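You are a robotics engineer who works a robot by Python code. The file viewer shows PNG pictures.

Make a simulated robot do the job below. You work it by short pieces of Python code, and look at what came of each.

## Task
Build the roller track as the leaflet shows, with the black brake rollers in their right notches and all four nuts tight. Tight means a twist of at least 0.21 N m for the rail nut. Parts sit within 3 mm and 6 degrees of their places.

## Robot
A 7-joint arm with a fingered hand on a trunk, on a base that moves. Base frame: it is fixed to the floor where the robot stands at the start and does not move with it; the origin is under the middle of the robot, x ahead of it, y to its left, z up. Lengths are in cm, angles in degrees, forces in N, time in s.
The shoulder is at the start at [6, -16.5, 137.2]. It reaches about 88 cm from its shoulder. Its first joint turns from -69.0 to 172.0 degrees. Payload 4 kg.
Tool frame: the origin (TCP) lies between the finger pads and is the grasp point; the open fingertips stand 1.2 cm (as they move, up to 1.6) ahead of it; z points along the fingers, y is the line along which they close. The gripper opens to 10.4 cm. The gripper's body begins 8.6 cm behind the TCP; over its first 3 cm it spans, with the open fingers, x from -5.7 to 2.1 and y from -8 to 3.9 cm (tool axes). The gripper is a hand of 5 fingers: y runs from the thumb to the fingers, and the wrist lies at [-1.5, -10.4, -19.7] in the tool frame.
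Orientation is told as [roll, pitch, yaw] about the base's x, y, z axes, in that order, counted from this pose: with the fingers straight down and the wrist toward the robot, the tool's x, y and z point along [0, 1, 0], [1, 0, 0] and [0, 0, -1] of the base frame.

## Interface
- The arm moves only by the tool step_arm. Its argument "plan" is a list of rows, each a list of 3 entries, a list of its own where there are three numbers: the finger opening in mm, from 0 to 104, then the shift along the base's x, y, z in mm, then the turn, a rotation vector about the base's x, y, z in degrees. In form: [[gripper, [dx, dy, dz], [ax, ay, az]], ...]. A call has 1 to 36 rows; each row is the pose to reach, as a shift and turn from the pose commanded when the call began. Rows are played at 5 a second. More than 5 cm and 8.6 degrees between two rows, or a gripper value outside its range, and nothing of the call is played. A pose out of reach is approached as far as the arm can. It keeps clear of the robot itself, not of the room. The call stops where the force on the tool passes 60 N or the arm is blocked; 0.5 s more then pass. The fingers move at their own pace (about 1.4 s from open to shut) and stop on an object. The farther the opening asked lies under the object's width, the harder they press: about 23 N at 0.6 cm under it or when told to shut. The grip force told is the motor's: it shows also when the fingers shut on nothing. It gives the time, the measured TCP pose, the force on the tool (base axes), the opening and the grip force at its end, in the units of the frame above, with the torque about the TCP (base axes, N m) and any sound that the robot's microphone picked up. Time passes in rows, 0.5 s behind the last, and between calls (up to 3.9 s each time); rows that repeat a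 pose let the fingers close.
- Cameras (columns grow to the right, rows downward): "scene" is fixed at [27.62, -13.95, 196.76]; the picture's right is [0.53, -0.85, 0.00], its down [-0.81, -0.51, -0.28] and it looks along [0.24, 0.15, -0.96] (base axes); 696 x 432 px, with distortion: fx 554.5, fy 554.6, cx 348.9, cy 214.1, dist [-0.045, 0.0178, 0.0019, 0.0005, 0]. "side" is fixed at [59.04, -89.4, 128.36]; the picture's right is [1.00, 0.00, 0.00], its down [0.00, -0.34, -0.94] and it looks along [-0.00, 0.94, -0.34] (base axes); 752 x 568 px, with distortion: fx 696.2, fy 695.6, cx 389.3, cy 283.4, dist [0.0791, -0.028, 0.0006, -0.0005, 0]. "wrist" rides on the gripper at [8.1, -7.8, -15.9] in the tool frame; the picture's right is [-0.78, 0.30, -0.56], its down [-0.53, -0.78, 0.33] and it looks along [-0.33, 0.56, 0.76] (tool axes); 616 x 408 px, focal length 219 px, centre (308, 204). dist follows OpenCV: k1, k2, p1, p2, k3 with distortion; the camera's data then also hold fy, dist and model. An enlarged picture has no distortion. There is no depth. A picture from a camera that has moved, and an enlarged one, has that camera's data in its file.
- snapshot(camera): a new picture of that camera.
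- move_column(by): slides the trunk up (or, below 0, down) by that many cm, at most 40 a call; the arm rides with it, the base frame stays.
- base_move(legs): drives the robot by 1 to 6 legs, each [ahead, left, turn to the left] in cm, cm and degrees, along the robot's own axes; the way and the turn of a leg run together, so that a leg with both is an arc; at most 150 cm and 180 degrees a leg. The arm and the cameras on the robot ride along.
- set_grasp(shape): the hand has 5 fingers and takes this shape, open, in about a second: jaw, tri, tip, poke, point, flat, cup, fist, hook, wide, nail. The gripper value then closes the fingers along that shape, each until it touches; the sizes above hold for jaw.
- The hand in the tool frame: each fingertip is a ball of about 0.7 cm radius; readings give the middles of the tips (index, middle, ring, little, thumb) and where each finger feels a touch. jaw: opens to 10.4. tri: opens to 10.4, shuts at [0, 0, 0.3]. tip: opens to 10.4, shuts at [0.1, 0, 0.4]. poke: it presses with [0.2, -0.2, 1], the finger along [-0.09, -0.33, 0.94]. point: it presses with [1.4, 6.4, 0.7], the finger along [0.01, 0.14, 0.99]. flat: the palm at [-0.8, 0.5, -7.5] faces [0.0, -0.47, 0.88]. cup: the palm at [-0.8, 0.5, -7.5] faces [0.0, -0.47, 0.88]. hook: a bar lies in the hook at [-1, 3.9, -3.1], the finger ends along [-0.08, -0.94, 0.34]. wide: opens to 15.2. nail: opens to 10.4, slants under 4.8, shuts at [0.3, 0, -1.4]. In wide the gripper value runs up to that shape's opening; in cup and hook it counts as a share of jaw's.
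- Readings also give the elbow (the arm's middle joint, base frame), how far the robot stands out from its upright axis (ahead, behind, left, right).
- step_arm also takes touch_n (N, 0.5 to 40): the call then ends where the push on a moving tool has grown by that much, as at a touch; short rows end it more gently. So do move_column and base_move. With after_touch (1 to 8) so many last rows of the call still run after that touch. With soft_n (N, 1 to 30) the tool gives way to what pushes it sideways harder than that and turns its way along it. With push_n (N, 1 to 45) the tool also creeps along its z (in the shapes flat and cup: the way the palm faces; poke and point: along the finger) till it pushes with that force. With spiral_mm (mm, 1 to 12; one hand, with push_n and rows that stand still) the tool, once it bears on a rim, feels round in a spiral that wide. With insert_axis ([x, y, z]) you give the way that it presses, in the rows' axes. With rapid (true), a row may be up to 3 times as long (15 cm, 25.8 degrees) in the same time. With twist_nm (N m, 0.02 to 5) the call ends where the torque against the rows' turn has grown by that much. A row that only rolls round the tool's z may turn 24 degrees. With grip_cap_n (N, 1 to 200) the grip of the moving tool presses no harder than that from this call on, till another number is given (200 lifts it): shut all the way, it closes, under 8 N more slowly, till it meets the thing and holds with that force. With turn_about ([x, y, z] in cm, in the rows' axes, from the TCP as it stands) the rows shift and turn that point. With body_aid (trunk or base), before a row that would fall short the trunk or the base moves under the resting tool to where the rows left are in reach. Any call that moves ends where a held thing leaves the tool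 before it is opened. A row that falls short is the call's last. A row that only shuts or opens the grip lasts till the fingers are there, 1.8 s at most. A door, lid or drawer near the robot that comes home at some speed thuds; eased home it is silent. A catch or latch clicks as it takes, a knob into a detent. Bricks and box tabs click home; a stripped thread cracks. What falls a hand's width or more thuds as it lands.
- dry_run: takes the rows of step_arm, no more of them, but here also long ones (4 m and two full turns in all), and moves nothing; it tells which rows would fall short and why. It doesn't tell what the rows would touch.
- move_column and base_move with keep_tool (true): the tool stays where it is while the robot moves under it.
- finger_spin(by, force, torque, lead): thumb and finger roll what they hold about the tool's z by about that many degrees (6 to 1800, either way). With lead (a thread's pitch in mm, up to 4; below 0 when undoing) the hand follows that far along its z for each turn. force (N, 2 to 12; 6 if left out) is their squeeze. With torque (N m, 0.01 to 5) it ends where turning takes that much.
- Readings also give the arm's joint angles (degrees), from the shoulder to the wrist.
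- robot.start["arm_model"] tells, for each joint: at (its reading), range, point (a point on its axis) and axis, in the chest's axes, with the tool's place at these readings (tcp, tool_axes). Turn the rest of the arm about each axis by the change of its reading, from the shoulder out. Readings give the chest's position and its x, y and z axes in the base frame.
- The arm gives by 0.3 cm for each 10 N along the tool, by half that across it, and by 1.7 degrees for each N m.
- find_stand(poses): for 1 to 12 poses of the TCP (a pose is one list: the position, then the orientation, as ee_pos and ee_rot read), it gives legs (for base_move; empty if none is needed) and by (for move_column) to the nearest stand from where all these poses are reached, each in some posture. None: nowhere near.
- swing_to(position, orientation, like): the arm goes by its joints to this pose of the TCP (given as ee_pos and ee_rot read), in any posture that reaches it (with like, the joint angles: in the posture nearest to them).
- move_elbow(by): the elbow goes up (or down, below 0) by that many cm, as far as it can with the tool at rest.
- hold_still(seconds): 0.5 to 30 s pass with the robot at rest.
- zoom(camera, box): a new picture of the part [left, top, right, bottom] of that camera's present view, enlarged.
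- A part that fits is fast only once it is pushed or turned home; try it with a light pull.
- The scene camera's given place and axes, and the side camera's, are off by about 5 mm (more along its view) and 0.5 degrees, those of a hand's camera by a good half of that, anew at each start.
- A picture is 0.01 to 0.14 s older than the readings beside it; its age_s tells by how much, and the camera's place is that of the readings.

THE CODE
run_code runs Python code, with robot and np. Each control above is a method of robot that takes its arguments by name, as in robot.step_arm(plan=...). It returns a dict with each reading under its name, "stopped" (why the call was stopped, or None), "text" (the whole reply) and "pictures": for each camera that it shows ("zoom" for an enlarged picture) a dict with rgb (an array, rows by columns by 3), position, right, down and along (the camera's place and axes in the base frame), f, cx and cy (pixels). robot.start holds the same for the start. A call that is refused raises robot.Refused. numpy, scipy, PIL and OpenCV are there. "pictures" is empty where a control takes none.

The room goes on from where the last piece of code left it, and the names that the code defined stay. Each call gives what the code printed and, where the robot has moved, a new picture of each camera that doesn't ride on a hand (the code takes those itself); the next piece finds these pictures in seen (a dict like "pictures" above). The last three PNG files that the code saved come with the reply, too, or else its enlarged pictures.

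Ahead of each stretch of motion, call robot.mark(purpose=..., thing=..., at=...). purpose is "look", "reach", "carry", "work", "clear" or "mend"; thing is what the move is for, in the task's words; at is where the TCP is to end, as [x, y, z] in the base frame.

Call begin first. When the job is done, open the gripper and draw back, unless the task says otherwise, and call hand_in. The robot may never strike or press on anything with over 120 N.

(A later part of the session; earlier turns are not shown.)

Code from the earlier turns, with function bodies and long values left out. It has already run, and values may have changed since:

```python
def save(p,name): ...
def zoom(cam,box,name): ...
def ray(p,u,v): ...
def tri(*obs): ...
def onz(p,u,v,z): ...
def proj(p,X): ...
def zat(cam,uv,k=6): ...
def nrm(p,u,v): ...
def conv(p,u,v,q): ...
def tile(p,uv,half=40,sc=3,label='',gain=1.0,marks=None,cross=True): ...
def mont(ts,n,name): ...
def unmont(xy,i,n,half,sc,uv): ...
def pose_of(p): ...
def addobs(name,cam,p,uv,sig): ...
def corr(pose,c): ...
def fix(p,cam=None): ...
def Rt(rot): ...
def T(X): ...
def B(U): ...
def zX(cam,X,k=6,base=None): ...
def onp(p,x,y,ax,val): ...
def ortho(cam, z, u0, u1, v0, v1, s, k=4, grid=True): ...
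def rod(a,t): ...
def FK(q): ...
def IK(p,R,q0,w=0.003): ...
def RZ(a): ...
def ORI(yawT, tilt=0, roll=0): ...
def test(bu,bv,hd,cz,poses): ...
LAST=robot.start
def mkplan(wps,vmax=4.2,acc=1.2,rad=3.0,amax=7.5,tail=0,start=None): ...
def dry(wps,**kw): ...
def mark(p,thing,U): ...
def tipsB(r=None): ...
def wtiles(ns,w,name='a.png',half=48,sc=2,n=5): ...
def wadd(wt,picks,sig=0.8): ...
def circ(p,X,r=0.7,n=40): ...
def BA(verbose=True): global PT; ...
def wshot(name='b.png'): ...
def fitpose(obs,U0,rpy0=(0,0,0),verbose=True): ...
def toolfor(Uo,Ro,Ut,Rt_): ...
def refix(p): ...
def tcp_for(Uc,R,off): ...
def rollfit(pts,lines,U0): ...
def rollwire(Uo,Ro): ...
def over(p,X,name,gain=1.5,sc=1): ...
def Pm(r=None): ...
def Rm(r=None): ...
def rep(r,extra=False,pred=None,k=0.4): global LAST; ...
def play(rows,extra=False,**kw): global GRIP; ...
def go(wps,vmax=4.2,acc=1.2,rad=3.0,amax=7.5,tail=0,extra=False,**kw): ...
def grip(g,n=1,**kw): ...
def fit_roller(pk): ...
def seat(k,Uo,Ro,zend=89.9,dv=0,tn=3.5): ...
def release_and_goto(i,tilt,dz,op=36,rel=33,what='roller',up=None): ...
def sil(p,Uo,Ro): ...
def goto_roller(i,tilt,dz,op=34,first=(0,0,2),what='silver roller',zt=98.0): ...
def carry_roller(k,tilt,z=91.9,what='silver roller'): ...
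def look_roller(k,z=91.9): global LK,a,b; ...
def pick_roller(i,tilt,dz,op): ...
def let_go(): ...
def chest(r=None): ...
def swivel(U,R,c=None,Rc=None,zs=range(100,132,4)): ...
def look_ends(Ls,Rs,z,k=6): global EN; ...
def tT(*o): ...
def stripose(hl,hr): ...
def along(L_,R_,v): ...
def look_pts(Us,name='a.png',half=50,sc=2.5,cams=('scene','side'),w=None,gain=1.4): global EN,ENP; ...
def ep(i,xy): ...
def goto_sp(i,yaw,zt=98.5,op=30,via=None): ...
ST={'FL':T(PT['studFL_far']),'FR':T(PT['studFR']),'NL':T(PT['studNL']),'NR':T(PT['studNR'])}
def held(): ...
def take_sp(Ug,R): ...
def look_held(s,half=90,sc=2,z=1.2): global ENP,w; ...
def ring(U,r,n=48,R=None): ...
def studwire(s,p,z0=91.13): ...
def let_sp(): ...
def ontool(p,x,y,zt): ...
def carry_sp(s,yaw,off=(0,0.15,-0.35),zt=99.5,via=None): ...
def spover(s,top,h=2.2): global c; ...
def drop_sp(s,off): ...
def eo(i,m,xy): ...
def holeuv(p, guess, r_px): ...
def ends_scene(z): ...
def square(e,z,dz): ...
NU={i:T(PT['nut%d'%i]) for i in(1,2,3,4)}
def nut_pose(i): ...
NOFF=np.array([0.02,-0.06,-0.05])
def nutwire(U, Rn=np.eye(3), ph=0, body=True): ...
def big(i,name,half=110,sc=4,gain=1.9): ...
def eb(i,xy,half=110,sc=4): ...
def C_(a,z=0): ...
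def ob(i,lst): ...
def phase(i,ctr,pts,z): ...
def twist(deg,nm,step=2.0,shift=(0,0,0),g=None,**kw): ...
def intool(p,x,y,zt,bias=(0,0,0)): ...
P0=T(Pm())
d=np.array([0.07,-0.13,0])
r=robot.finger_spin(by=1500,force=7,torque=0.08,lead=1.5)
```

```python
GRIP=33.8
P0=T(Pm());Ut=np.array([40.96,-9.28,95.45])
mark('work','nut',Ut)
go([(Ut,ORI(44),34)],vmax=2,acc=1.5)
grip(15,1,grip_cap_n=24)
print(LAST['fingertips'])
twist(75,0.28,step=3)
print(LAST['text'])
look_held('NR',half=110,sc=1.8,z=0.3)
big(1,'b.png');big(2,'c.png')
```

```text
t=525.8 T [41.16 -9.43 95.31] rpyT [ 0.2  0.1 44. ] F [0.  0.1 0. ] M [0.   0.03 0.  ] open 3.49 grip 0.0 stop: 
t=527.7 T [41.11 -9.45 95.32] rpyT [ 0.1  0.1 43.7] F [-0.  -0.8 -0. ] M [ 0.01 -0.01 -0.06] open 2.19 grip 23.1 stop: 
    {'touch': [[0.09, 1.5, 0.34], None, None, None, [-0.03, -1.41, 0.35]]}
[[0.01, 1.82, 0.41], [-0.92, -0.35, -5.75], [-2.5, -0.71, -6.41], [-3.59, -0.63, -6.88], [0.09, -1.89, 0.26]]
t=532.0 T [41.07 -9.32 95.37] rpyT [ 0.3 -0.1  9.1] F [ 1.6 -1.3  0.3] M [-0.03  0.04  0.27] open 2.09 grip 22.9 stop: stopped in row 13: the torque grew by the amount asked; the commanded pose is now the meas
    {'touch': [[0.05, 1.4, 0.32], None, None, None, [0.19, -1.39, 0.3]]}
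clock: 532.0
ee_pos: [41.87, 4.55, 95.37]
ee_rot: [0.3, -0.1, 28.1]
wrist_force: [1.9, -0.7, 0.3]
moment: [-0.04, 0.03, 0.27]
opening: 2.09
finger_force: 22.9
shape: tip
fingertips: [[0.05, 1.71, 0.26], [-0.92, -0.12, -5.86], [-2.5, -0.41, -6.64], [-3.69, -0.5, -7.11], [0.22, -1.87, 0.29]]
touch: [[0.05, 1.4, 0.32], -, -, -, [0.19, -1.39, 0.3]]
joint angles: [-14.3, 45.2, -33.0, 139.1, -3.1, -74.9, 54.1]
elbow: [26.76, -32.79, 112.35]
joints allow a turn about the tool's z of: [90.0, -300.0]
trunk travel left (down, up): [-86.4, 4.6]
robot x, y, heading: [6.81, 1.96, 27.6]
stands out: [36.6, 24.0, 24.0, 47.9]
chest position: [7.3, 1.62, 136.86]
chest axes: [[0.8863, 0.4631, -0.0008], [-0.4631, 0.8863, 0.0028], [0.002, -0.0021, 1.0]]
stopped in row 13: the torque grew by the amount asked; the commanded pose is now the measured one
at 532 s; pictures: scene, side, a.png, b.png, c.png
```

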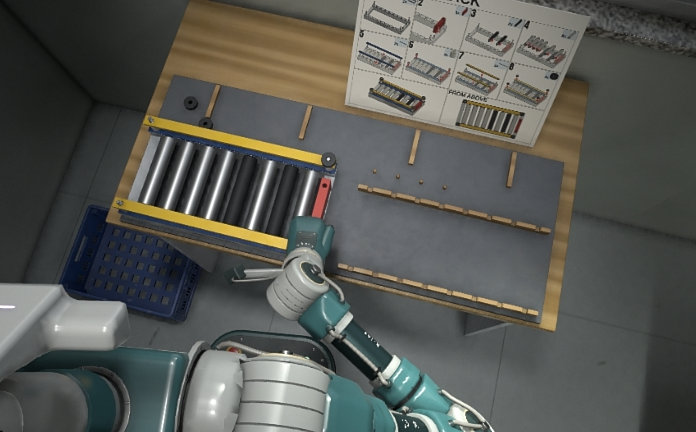

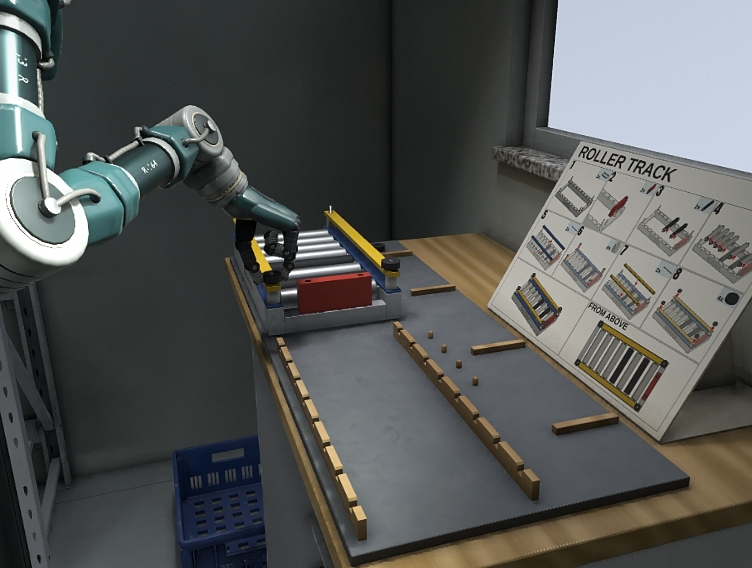

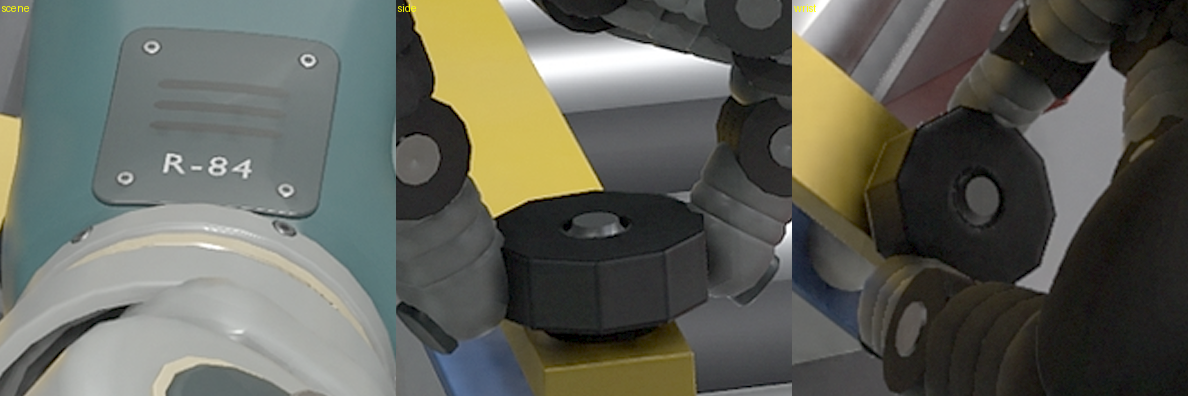

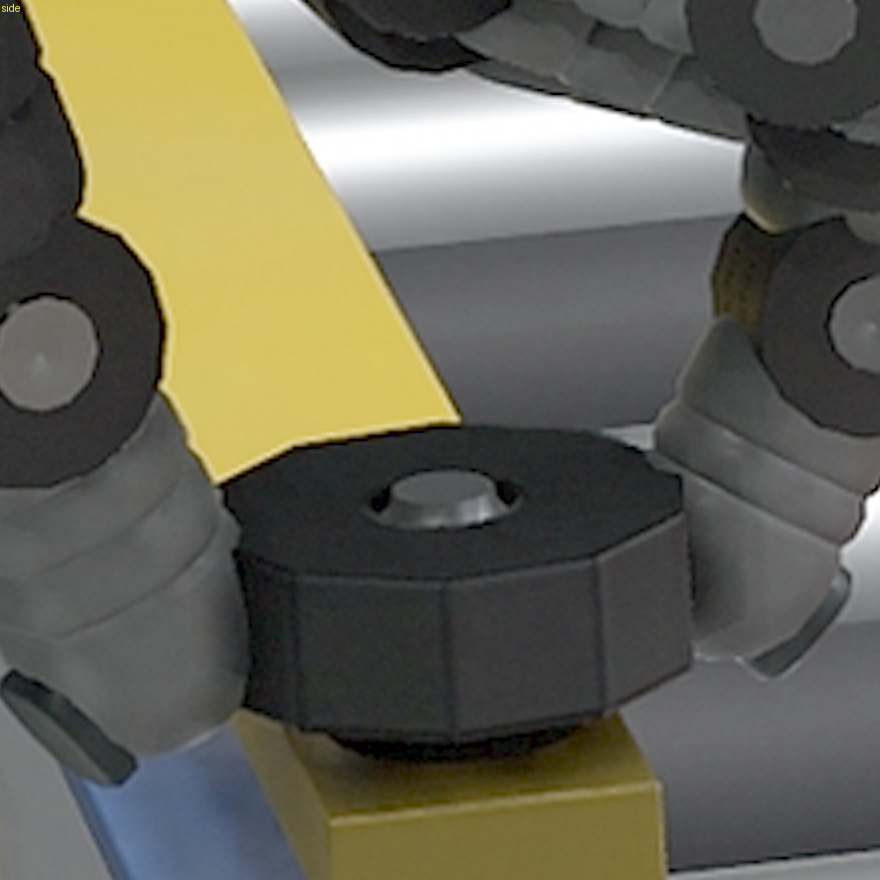

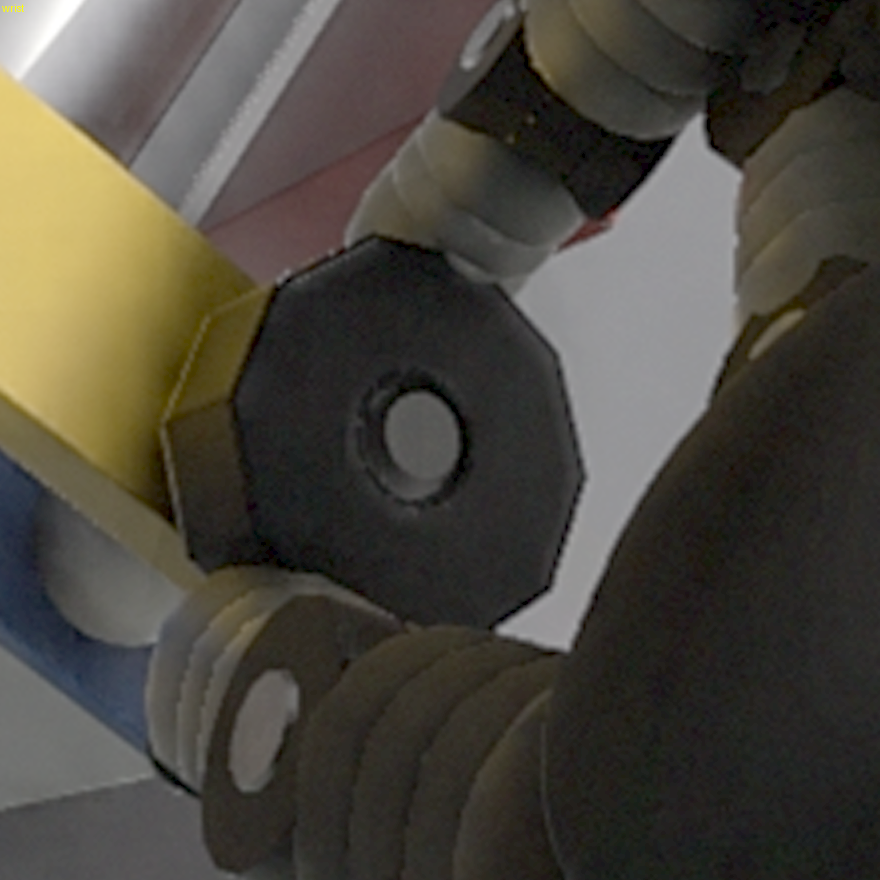

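```python
twist(3,0.1,step=1.5)
look_held('NR',half=110,sc=1.8,z=0.3)
big(1,'b.png')
ortho('scene',87.55,59,74,14,29,55,6).save('c.png')
```

```text
t=532.9 T [41.06 -9.26 95.36] rpyT [ 0.1 -0.1  6. ] F [1.7 0.6 0.6] M [0.02 0.03 0.29] open 2.09 grip 23.1 stop: 
    {'touch': [[-0.05, 1.39, 0.31], None, None, None, [0.09, -1.37, 0.29]]}
at 533 s; pictures: scene, side, a.png, b.png, c.png
```

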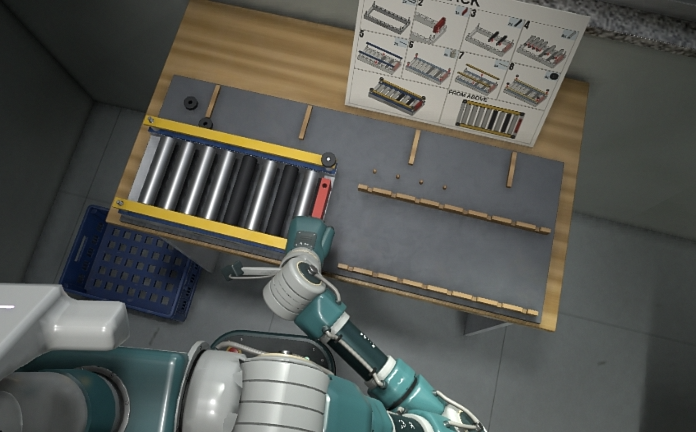

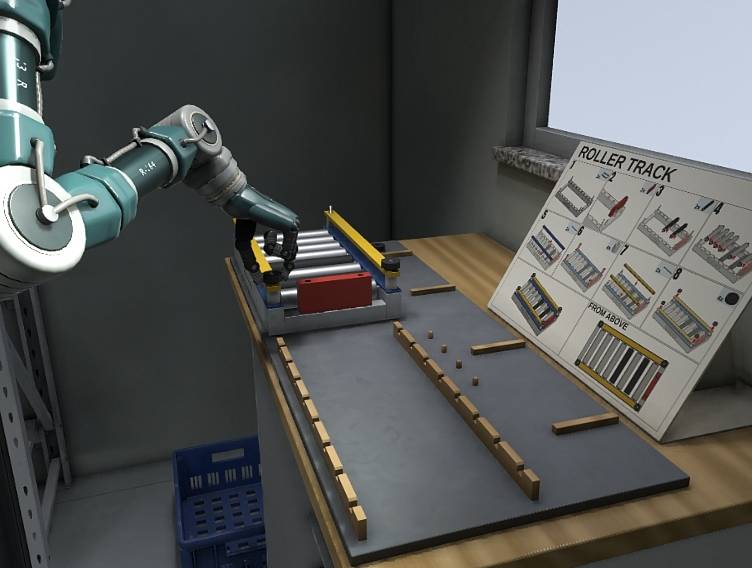

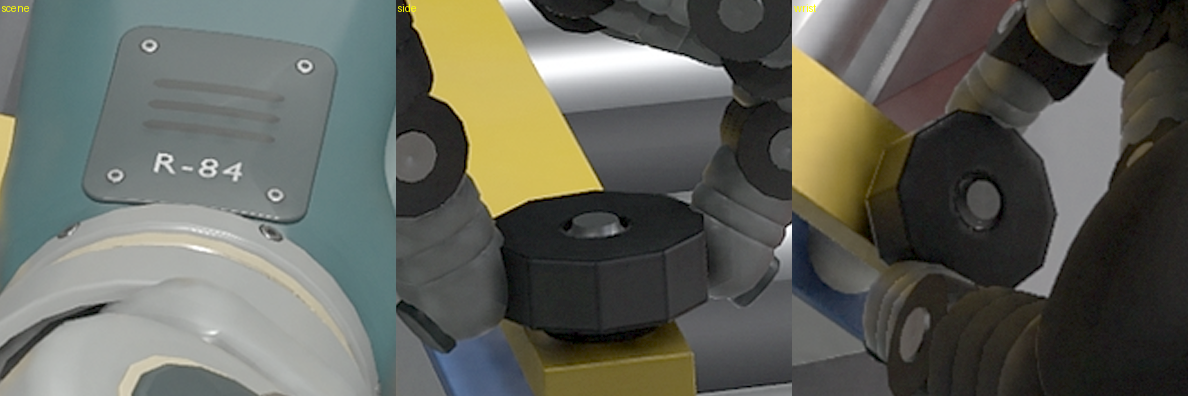

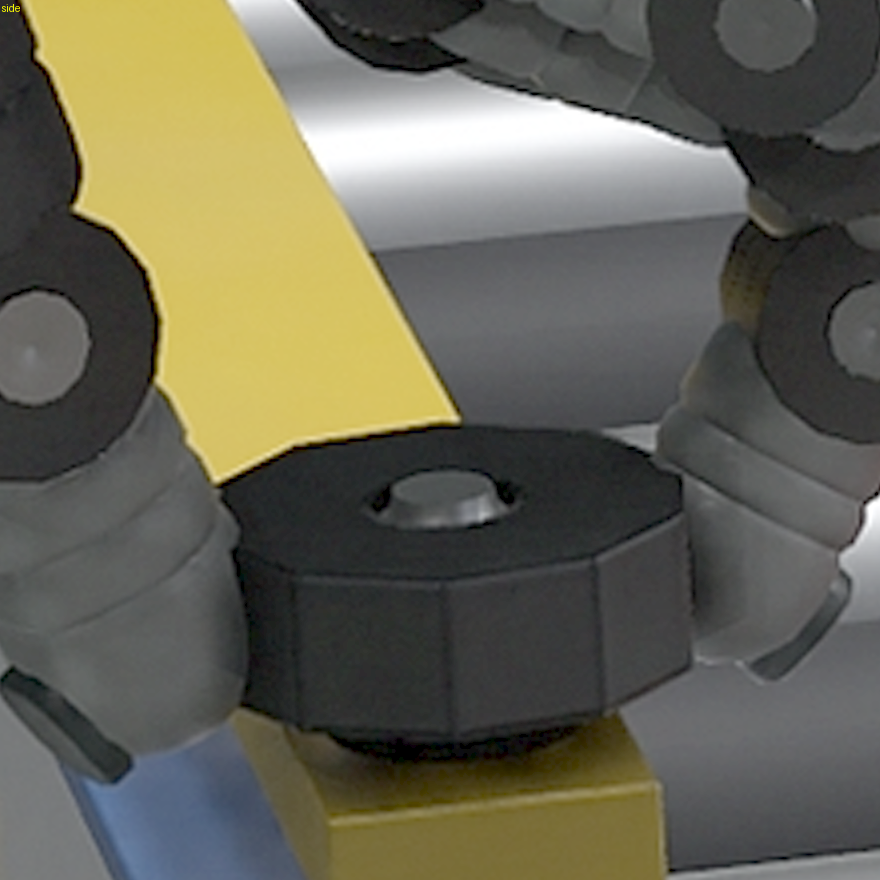

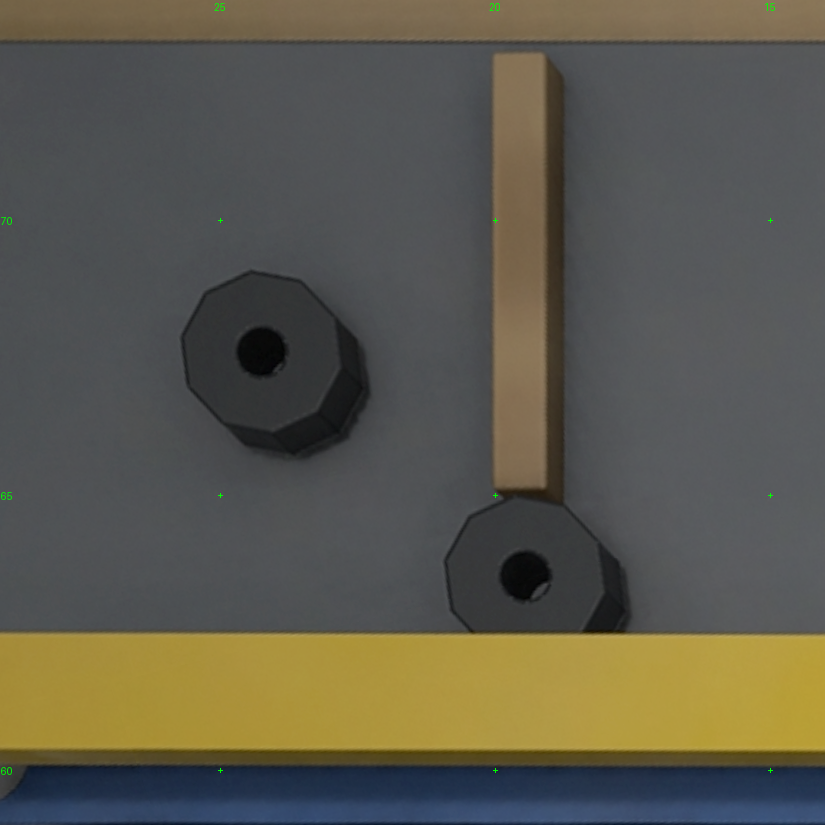

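```python
Ug,R=nut_pose(1);Ug[2]=87.53;print(Ug)
P0=T(Pm())
wps=[(P0+[0,0,2.2],None,40,1.0),([45,-4,99.5],ORI(9),40),([Ug[0]-1.5,Ug[1]-1.5,99.3],R,40),(Ug+[0,0,6],R,40,3),(Ug+[0,0,1.7],R,40,2.0)]
dry(wps,vmax=4.2)
mark('clear','nut',P0+[0,0,2.2])
grip(38,1)
P0=T(Pm());wps[0]=(P0+[0,0,2.2],None,40,1.0)
mark('reach','nut',Ug)
go(wps,vmax=4.2)
w=wshot('b.png')
look_pts([NU[1]],half=90,sc=2,cams=('side','wrist'),w=w)
ENP=(2,90,3)
mont([tile(p,uv,90,3,p['cam'],1.9,cross=True) for p,uv in EN],2,'a.png')
```

```text
[67.62 24.21 87.53]
19 every row is in reach
fingertips at the last pose, as now bent (base frame): [[57.3, 46.1, 88.9], [56.5, 44.1, 95.1], [57.4, 42.8, 95.8], [58.2, 41.9, 96.3], [54.6, 43.6, 88.9]]
t=534.4 T [41.04 -9.31 95.42] rpyT [-0.2 -0.1  5.6] F [0.6 0.4 0.4] M [ 0.03  0.03 -0.03] open 3.93 grip 0.1 stop: 
t=539.3 T [67.63 24.21 89.09] rpyT [ 0.2 -0.1 24.9] F [ 0.4 -0.   0. ] M [ 0.03  0.01 -0.01] open 4.01 grip 0.1 stop:
at 539 s; pictures: scene, side, b.png, a.png
```

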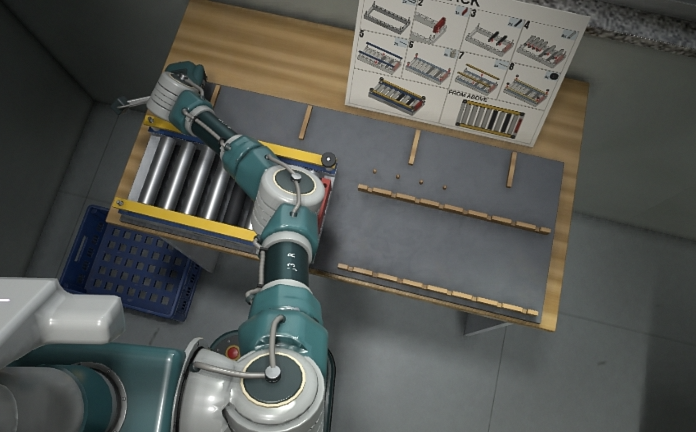

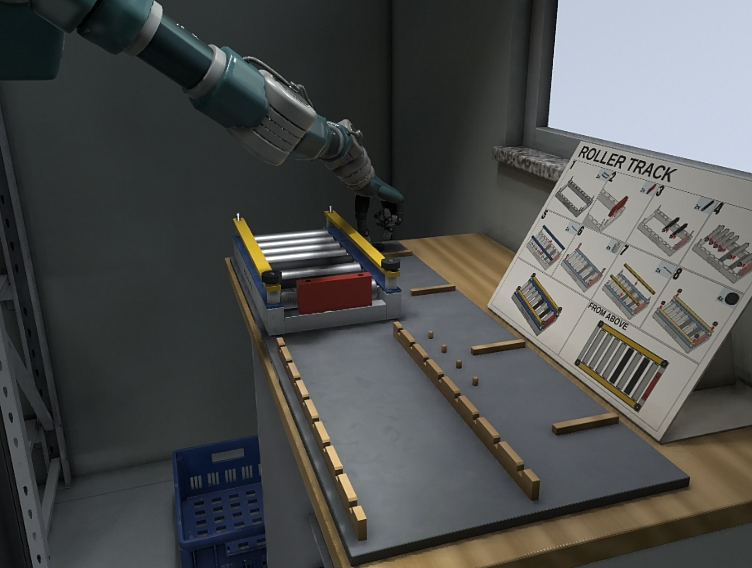

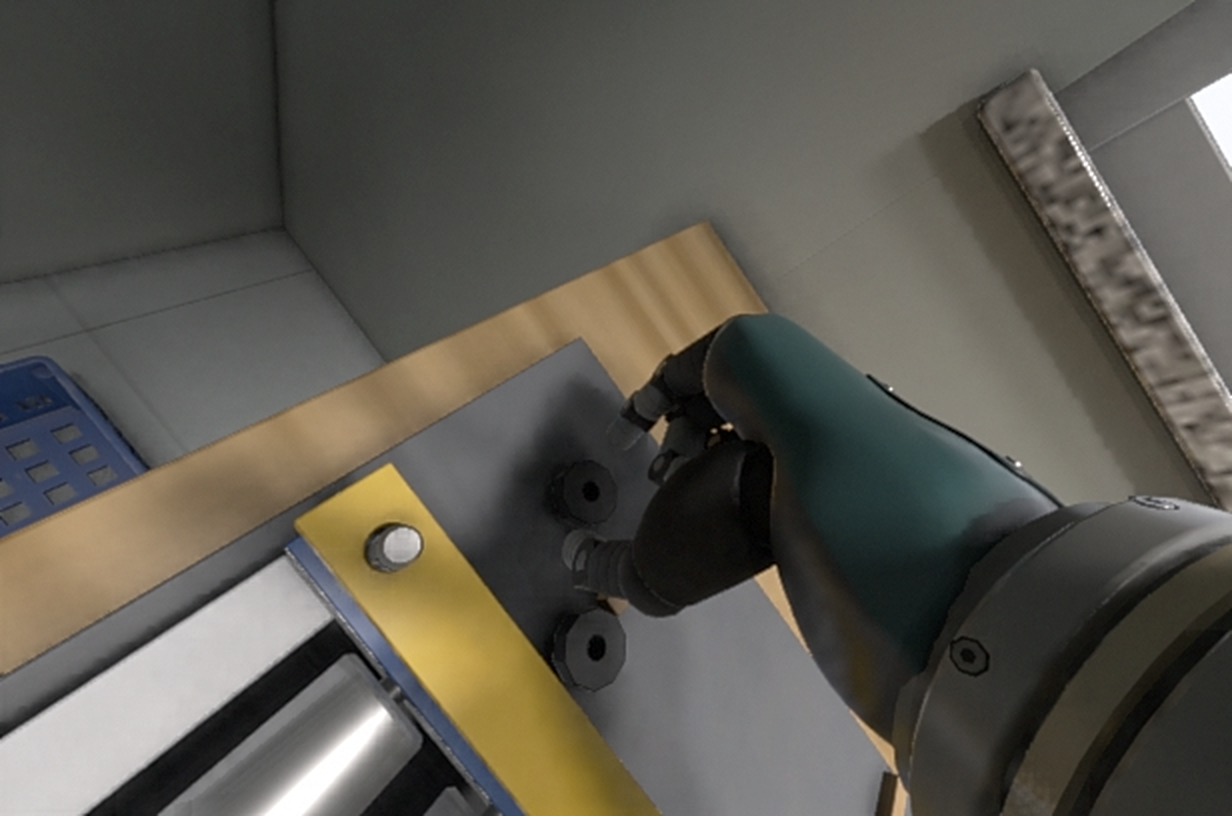

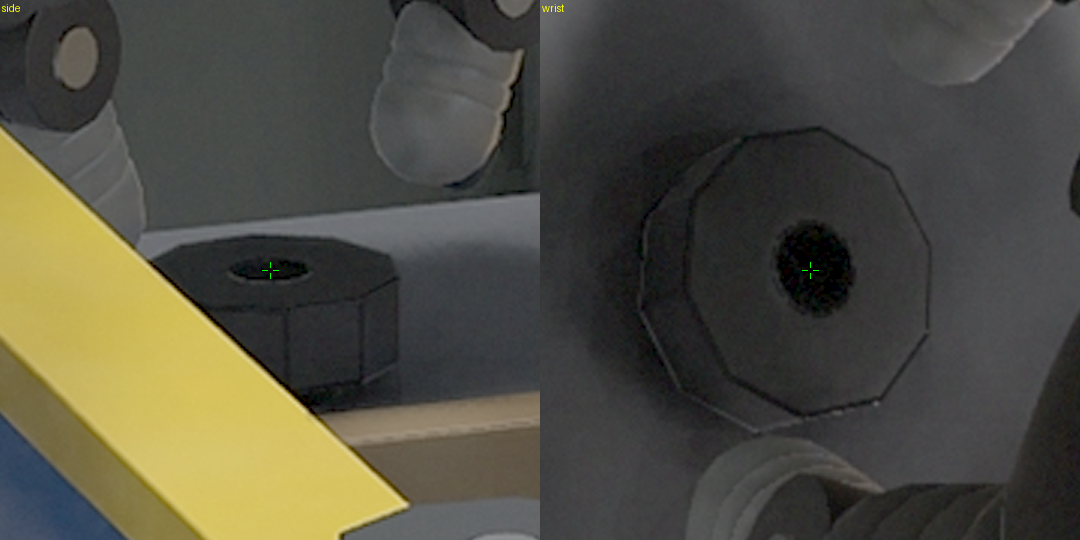

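```python
WB=(0.27,-0.02,0)
q=intool(*ep(1,(815,268)),T(Pm())[2]-87.55,bias=WB);print(q)
Uc=T(Pm()+Rm()@(q-[0.02,-0.05,q[2]]));print('by wrist',Uc,'by fixed',Ug)
Ug2=np.r_[(Uc[:2]+Ug[:2])/2,87.53];print(Ug2)
go([(Ug2,R,None)],vmax=0.8,acc=0.5,touch_n=4,grip_cap_n=8)
if not LAST['stopped']:
    grip(20,1,grip_cap_n=8)
print(LAST['fingertips'])
w=wshot(None)
look_pts([NU[1]],half=90,sc=2,cams=('side','wrist'),w=w)
ENP=(2,90,3)
mont([tile(p,uv,90,3,p['cam'],1.9,cross=True) for p,uv in EN],2,'a.png')
for yw in (45,60):
    R2=ORI(yw);Uh=tcp_for(np.r_[59.0,ST['FL'][1:]]+[0,0,0.5+1.4],R2,NOFF);P0=T(Pm())
    wps=[(P0+[0,0,3],None,None,1.5),([66.8,24.5,99.0],ORI(30),None),([Uh[0]+0.5,Uh[1]-0.2,99.2],R2,None),(Uh,R2,None,1.2),(Uh-[0,0,2],R2,None),(Uh-[0,0,2],ORI(yw-65),None)]
    print(yw);dry(wps)
```

```text
[-0.13  0.05  1.62]
by wrist [67.78 24.12 89.17] by fixed [67.62 24.21 87.53]
[67.7  24.16 87.53]
t=540.6 T [67.6  24.09 87.63] rpyT [ 0.2  0.  24.9] F [ 1.4 -0.4 -0.5] M [-0.   -0.01 -0.01] open 4.01 grip 0.1 stop: 
t=541.7 T [67.64 24.13 87.67] rpyT [ 0.2 -0.1 24.9] F [-0.   0.1  0.2] M [ 0.03 -0.02 -0.02] open 2.66 grip 8.3 stop: 
    {'touch': [[0.06, 1.46, 0.45], None, None, None, [-0.1, -1.5, 0.3]]}
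[[-0.02, 1.88, 0.45], [-0.92, -0.32, -4.78], [-2.52, -0.68, -5.62], [-3.56, -0.81, -6.19], [0.04, -2.07, 0.3]]
45
22 every row is in reach
fingertips at the last pose, as now bent (base frame): [[48.7, 45.5, 94.9], [46.4, 44.7, 100.2], [46.1, 43.1, 101.0], [45.9, 42.0, 101.6], [44.8, 45.6, 95.0]]
60
24 every row is in reach
fingertips at the last pose, as now bent (base frame): [[48.6, 46.0, 94.9], [46.6, 44.6, 100.2], [46.7, 43.0, 101.0], [46.9, 41.9, 101.6], [44.9, 45.1, 95.0]]
at 542 s; pictures: scene, side, a.png
```

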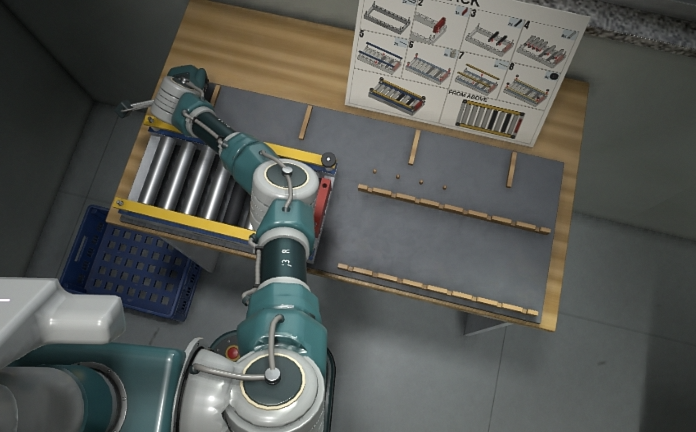

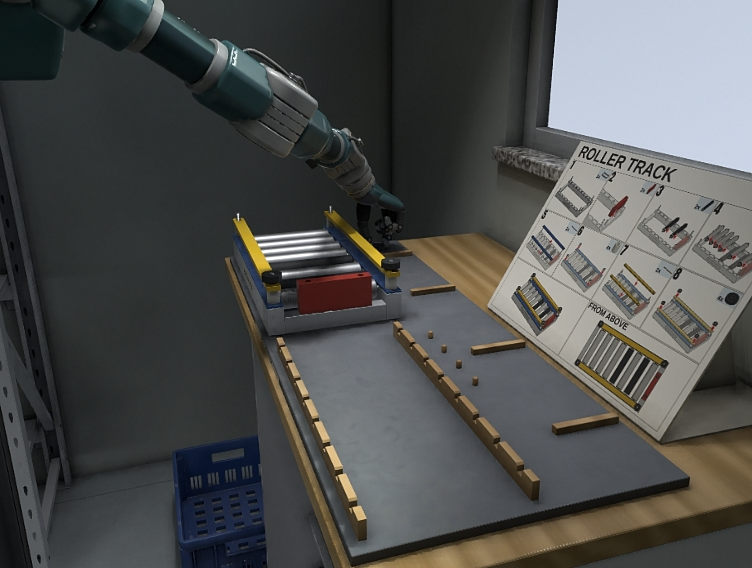

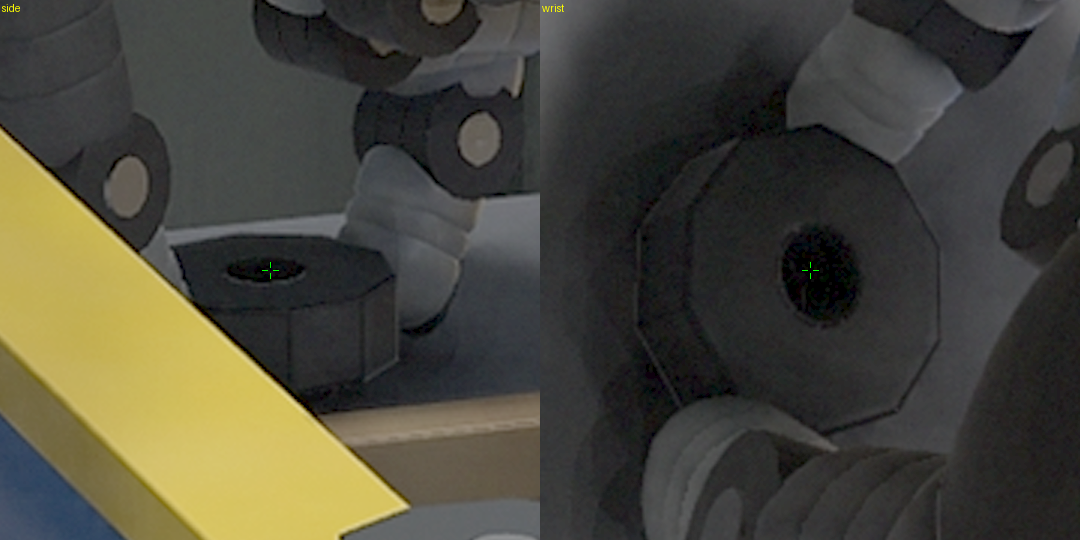

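```python
print(intool(*ep(1,(821,275)),T(Pm())[2]-87.55,bias=WB),T(Pm()))
R2=ORI(50);Uh=tcp_for(np.r_[59.0,ST['FL'][1:]]+[0,0,0.5+1.4],R2,NOFF);P0=T(Pm())
wps=[(P0+[0,0,3],None,None,1.5),([66.8,24.5,99.0],ORI(30),None),([Uh[0]+0.5,Uh[1]-0.2,99.2],R2,None),(Uh,R2,None,1.2)]
mark('carry','nut',Uh)
go(wps,vmax=3.6)
print(held(),LAST['touch'])
look_held('FL',half=110,sc=1.8,z=0.8)
big(1,'b.png');big(2,'c.png')
```

```text
[-0.09 -0.04  0.06] [67.65 24.13 87.61]
t=544.4 T [59.01 27.85 97.37] rpyT [ 0.   0.2 49.8] F [-0.9 -0.   0.3] M [0.04 0.02 0.  ] open 2.71 grip 8.3 stop: 
    {'touch': [[0.16, 1.4, 0.32], None, None, None, [-0.1, -1.33, 0.24]]}
True [[0.16, 1.4, 0.32], None, None, None, [-0.1, -1.33, 0.24]]
at 544 s; pictures: scene, side, a.png, b.png, c.png
```

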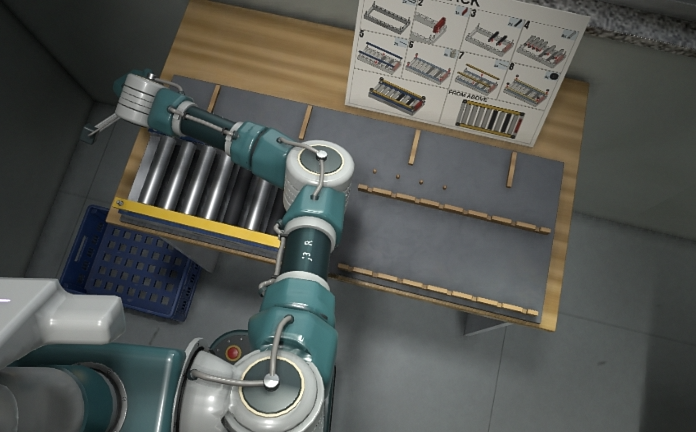

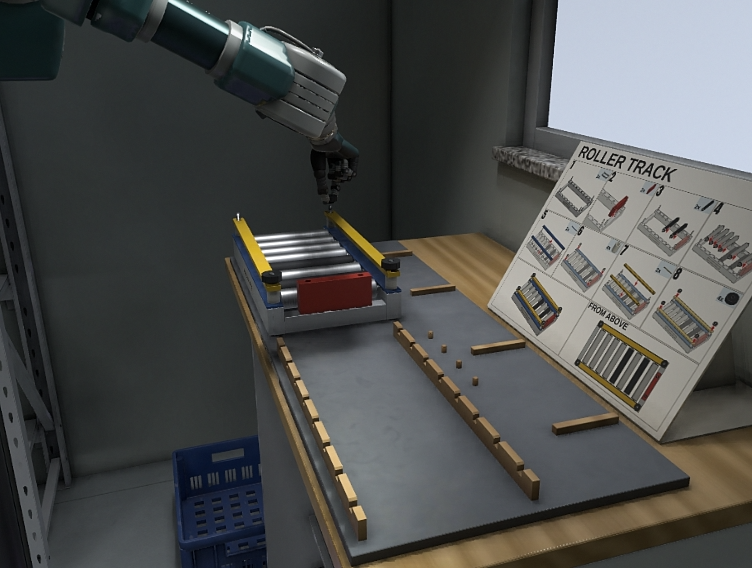

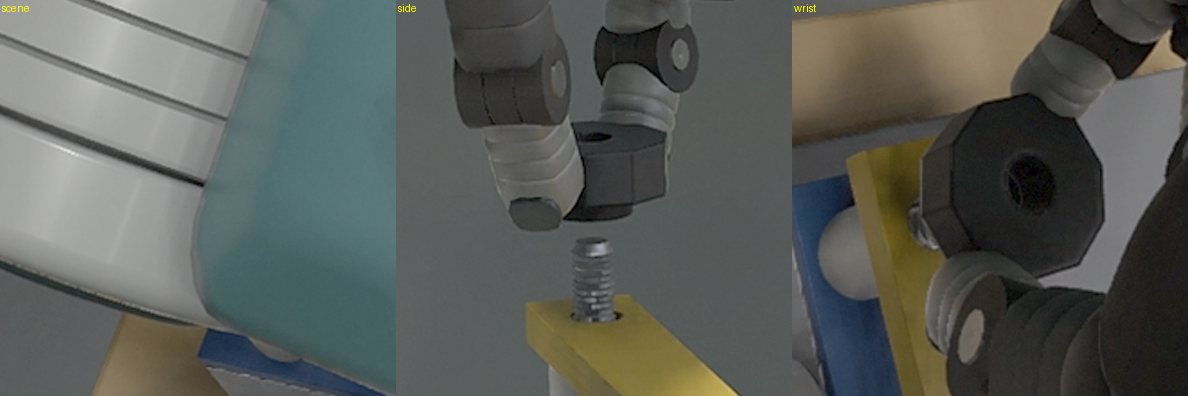

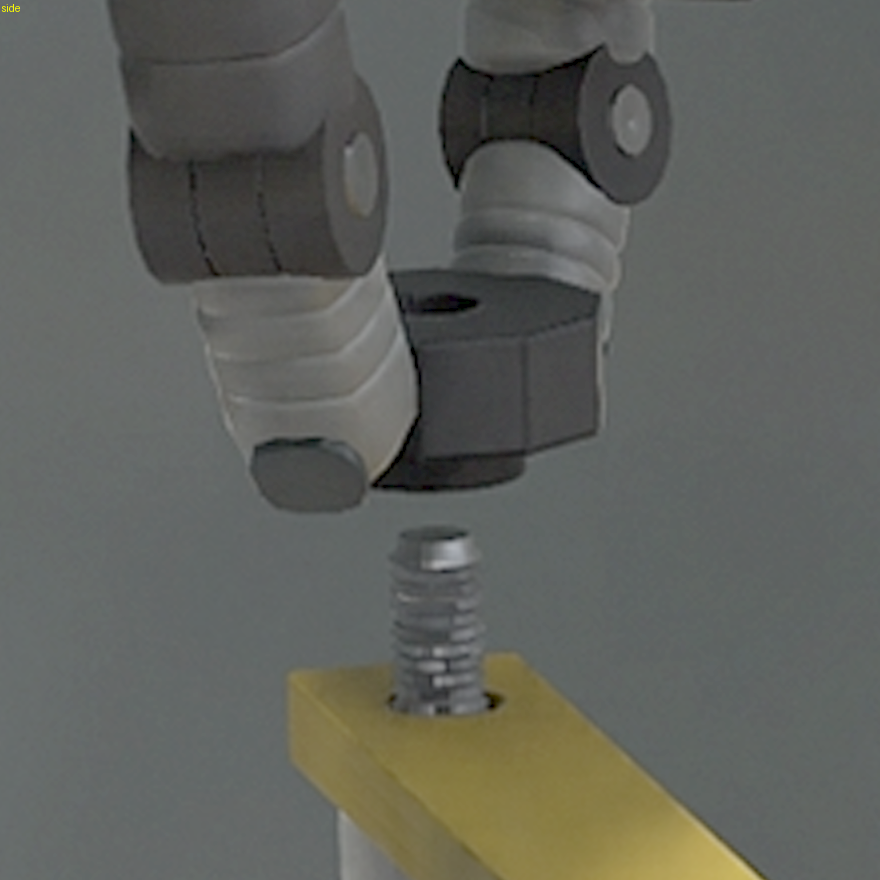

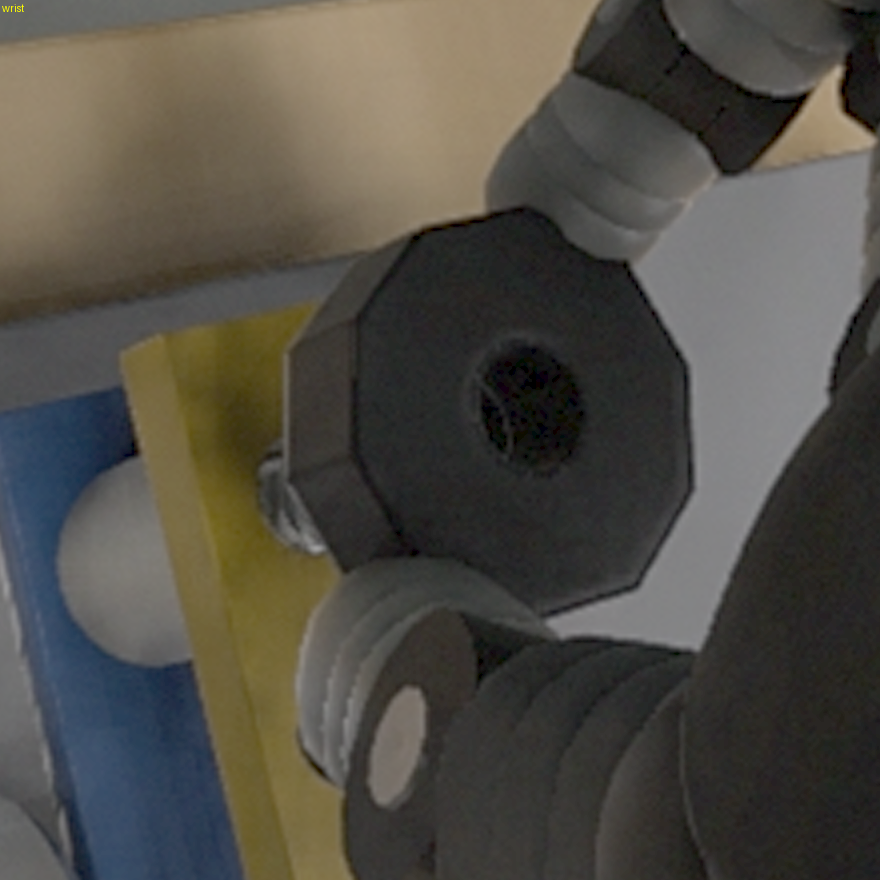

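```python
print('stud top from side',onp(*eb(1,(435,533)),1,ST['FL'][1]))
print('nut hole from side',onp(*eb(1,(429,303)),1,ST['FL'][1]))
print('nut hole from wrist at z',[onp(*eb(2,(527,407)),2,z) for z in (97.4,97.5,97.6)])
tT(eb(1,(429,303)),eb(2,(527,407)))
p,uv=EN[2]
S=np.r_[59.0,ST['FL'][1]]
tile(p,uv,110,4,'w',2.3,marks=proj(p,np.vstack([ring([*S,94.14],.5),ring([*S,94.14],.39),ring([*S,91.4],.92,80)])),cross=False).save('a.png')
```

```text
stud top from side [58.98 27.75 95.6 ]
nut hole from side [58.99 27.75 97.54]
nut hole from wrist at z [array([59.17, 27.77, 97.4 ]), array([59.1 , 27.77, 97.5 ]), array([59.03, 27.76, 97.6 ])]
[59.02 27.77 97.56] [0.03, 0.03]
at 544 s; pictures: a.png
```

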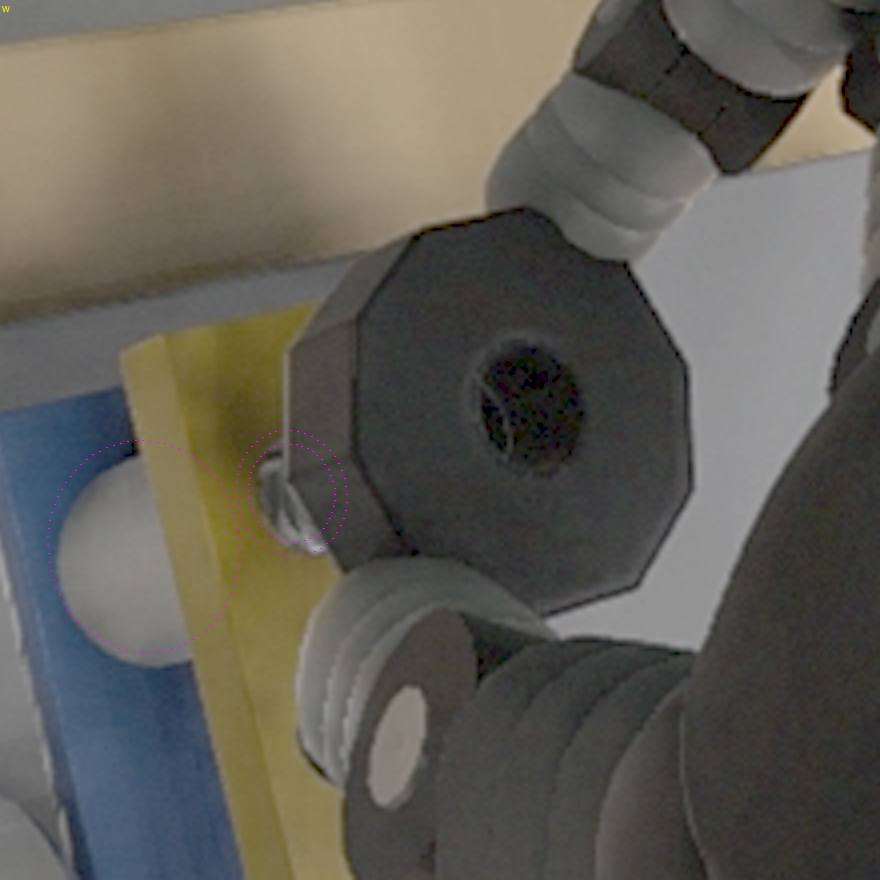

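```python
P0=T(Pm());d=np.array([-0.01,-0.08,0])
mark('carry','nut',P0+d-[0,0,1.5])
go([(P0+d-[0,0,0.2],None,None),(P0+d-[0,0,1.8],None,None)],vmax=0.15,acc=0.3,rad=0.1,touch_n=2.5)
look_held('FL',half=110,sc=1.8,z=0.3)
big(1,'b.png');big(2,'c.png')
```

```text
t=547.5 T [59.08 27.87 96.08] rpyT [ 0.   0.2 49.8] F [-0.4 -0.2  0.4] M [-0.04  0.   -0.03] open 2.56 grip 8.2 stop: stopped in row 13: the force on the tool changed by as much as was asked; the commanded po
    {'touch': [[0.09, 1.44, 0.26], None, None, None, [-0.21, -1.49, 0.35]]}
at 548 s; pictures: scene, side, a.png, b.png, c.png
```

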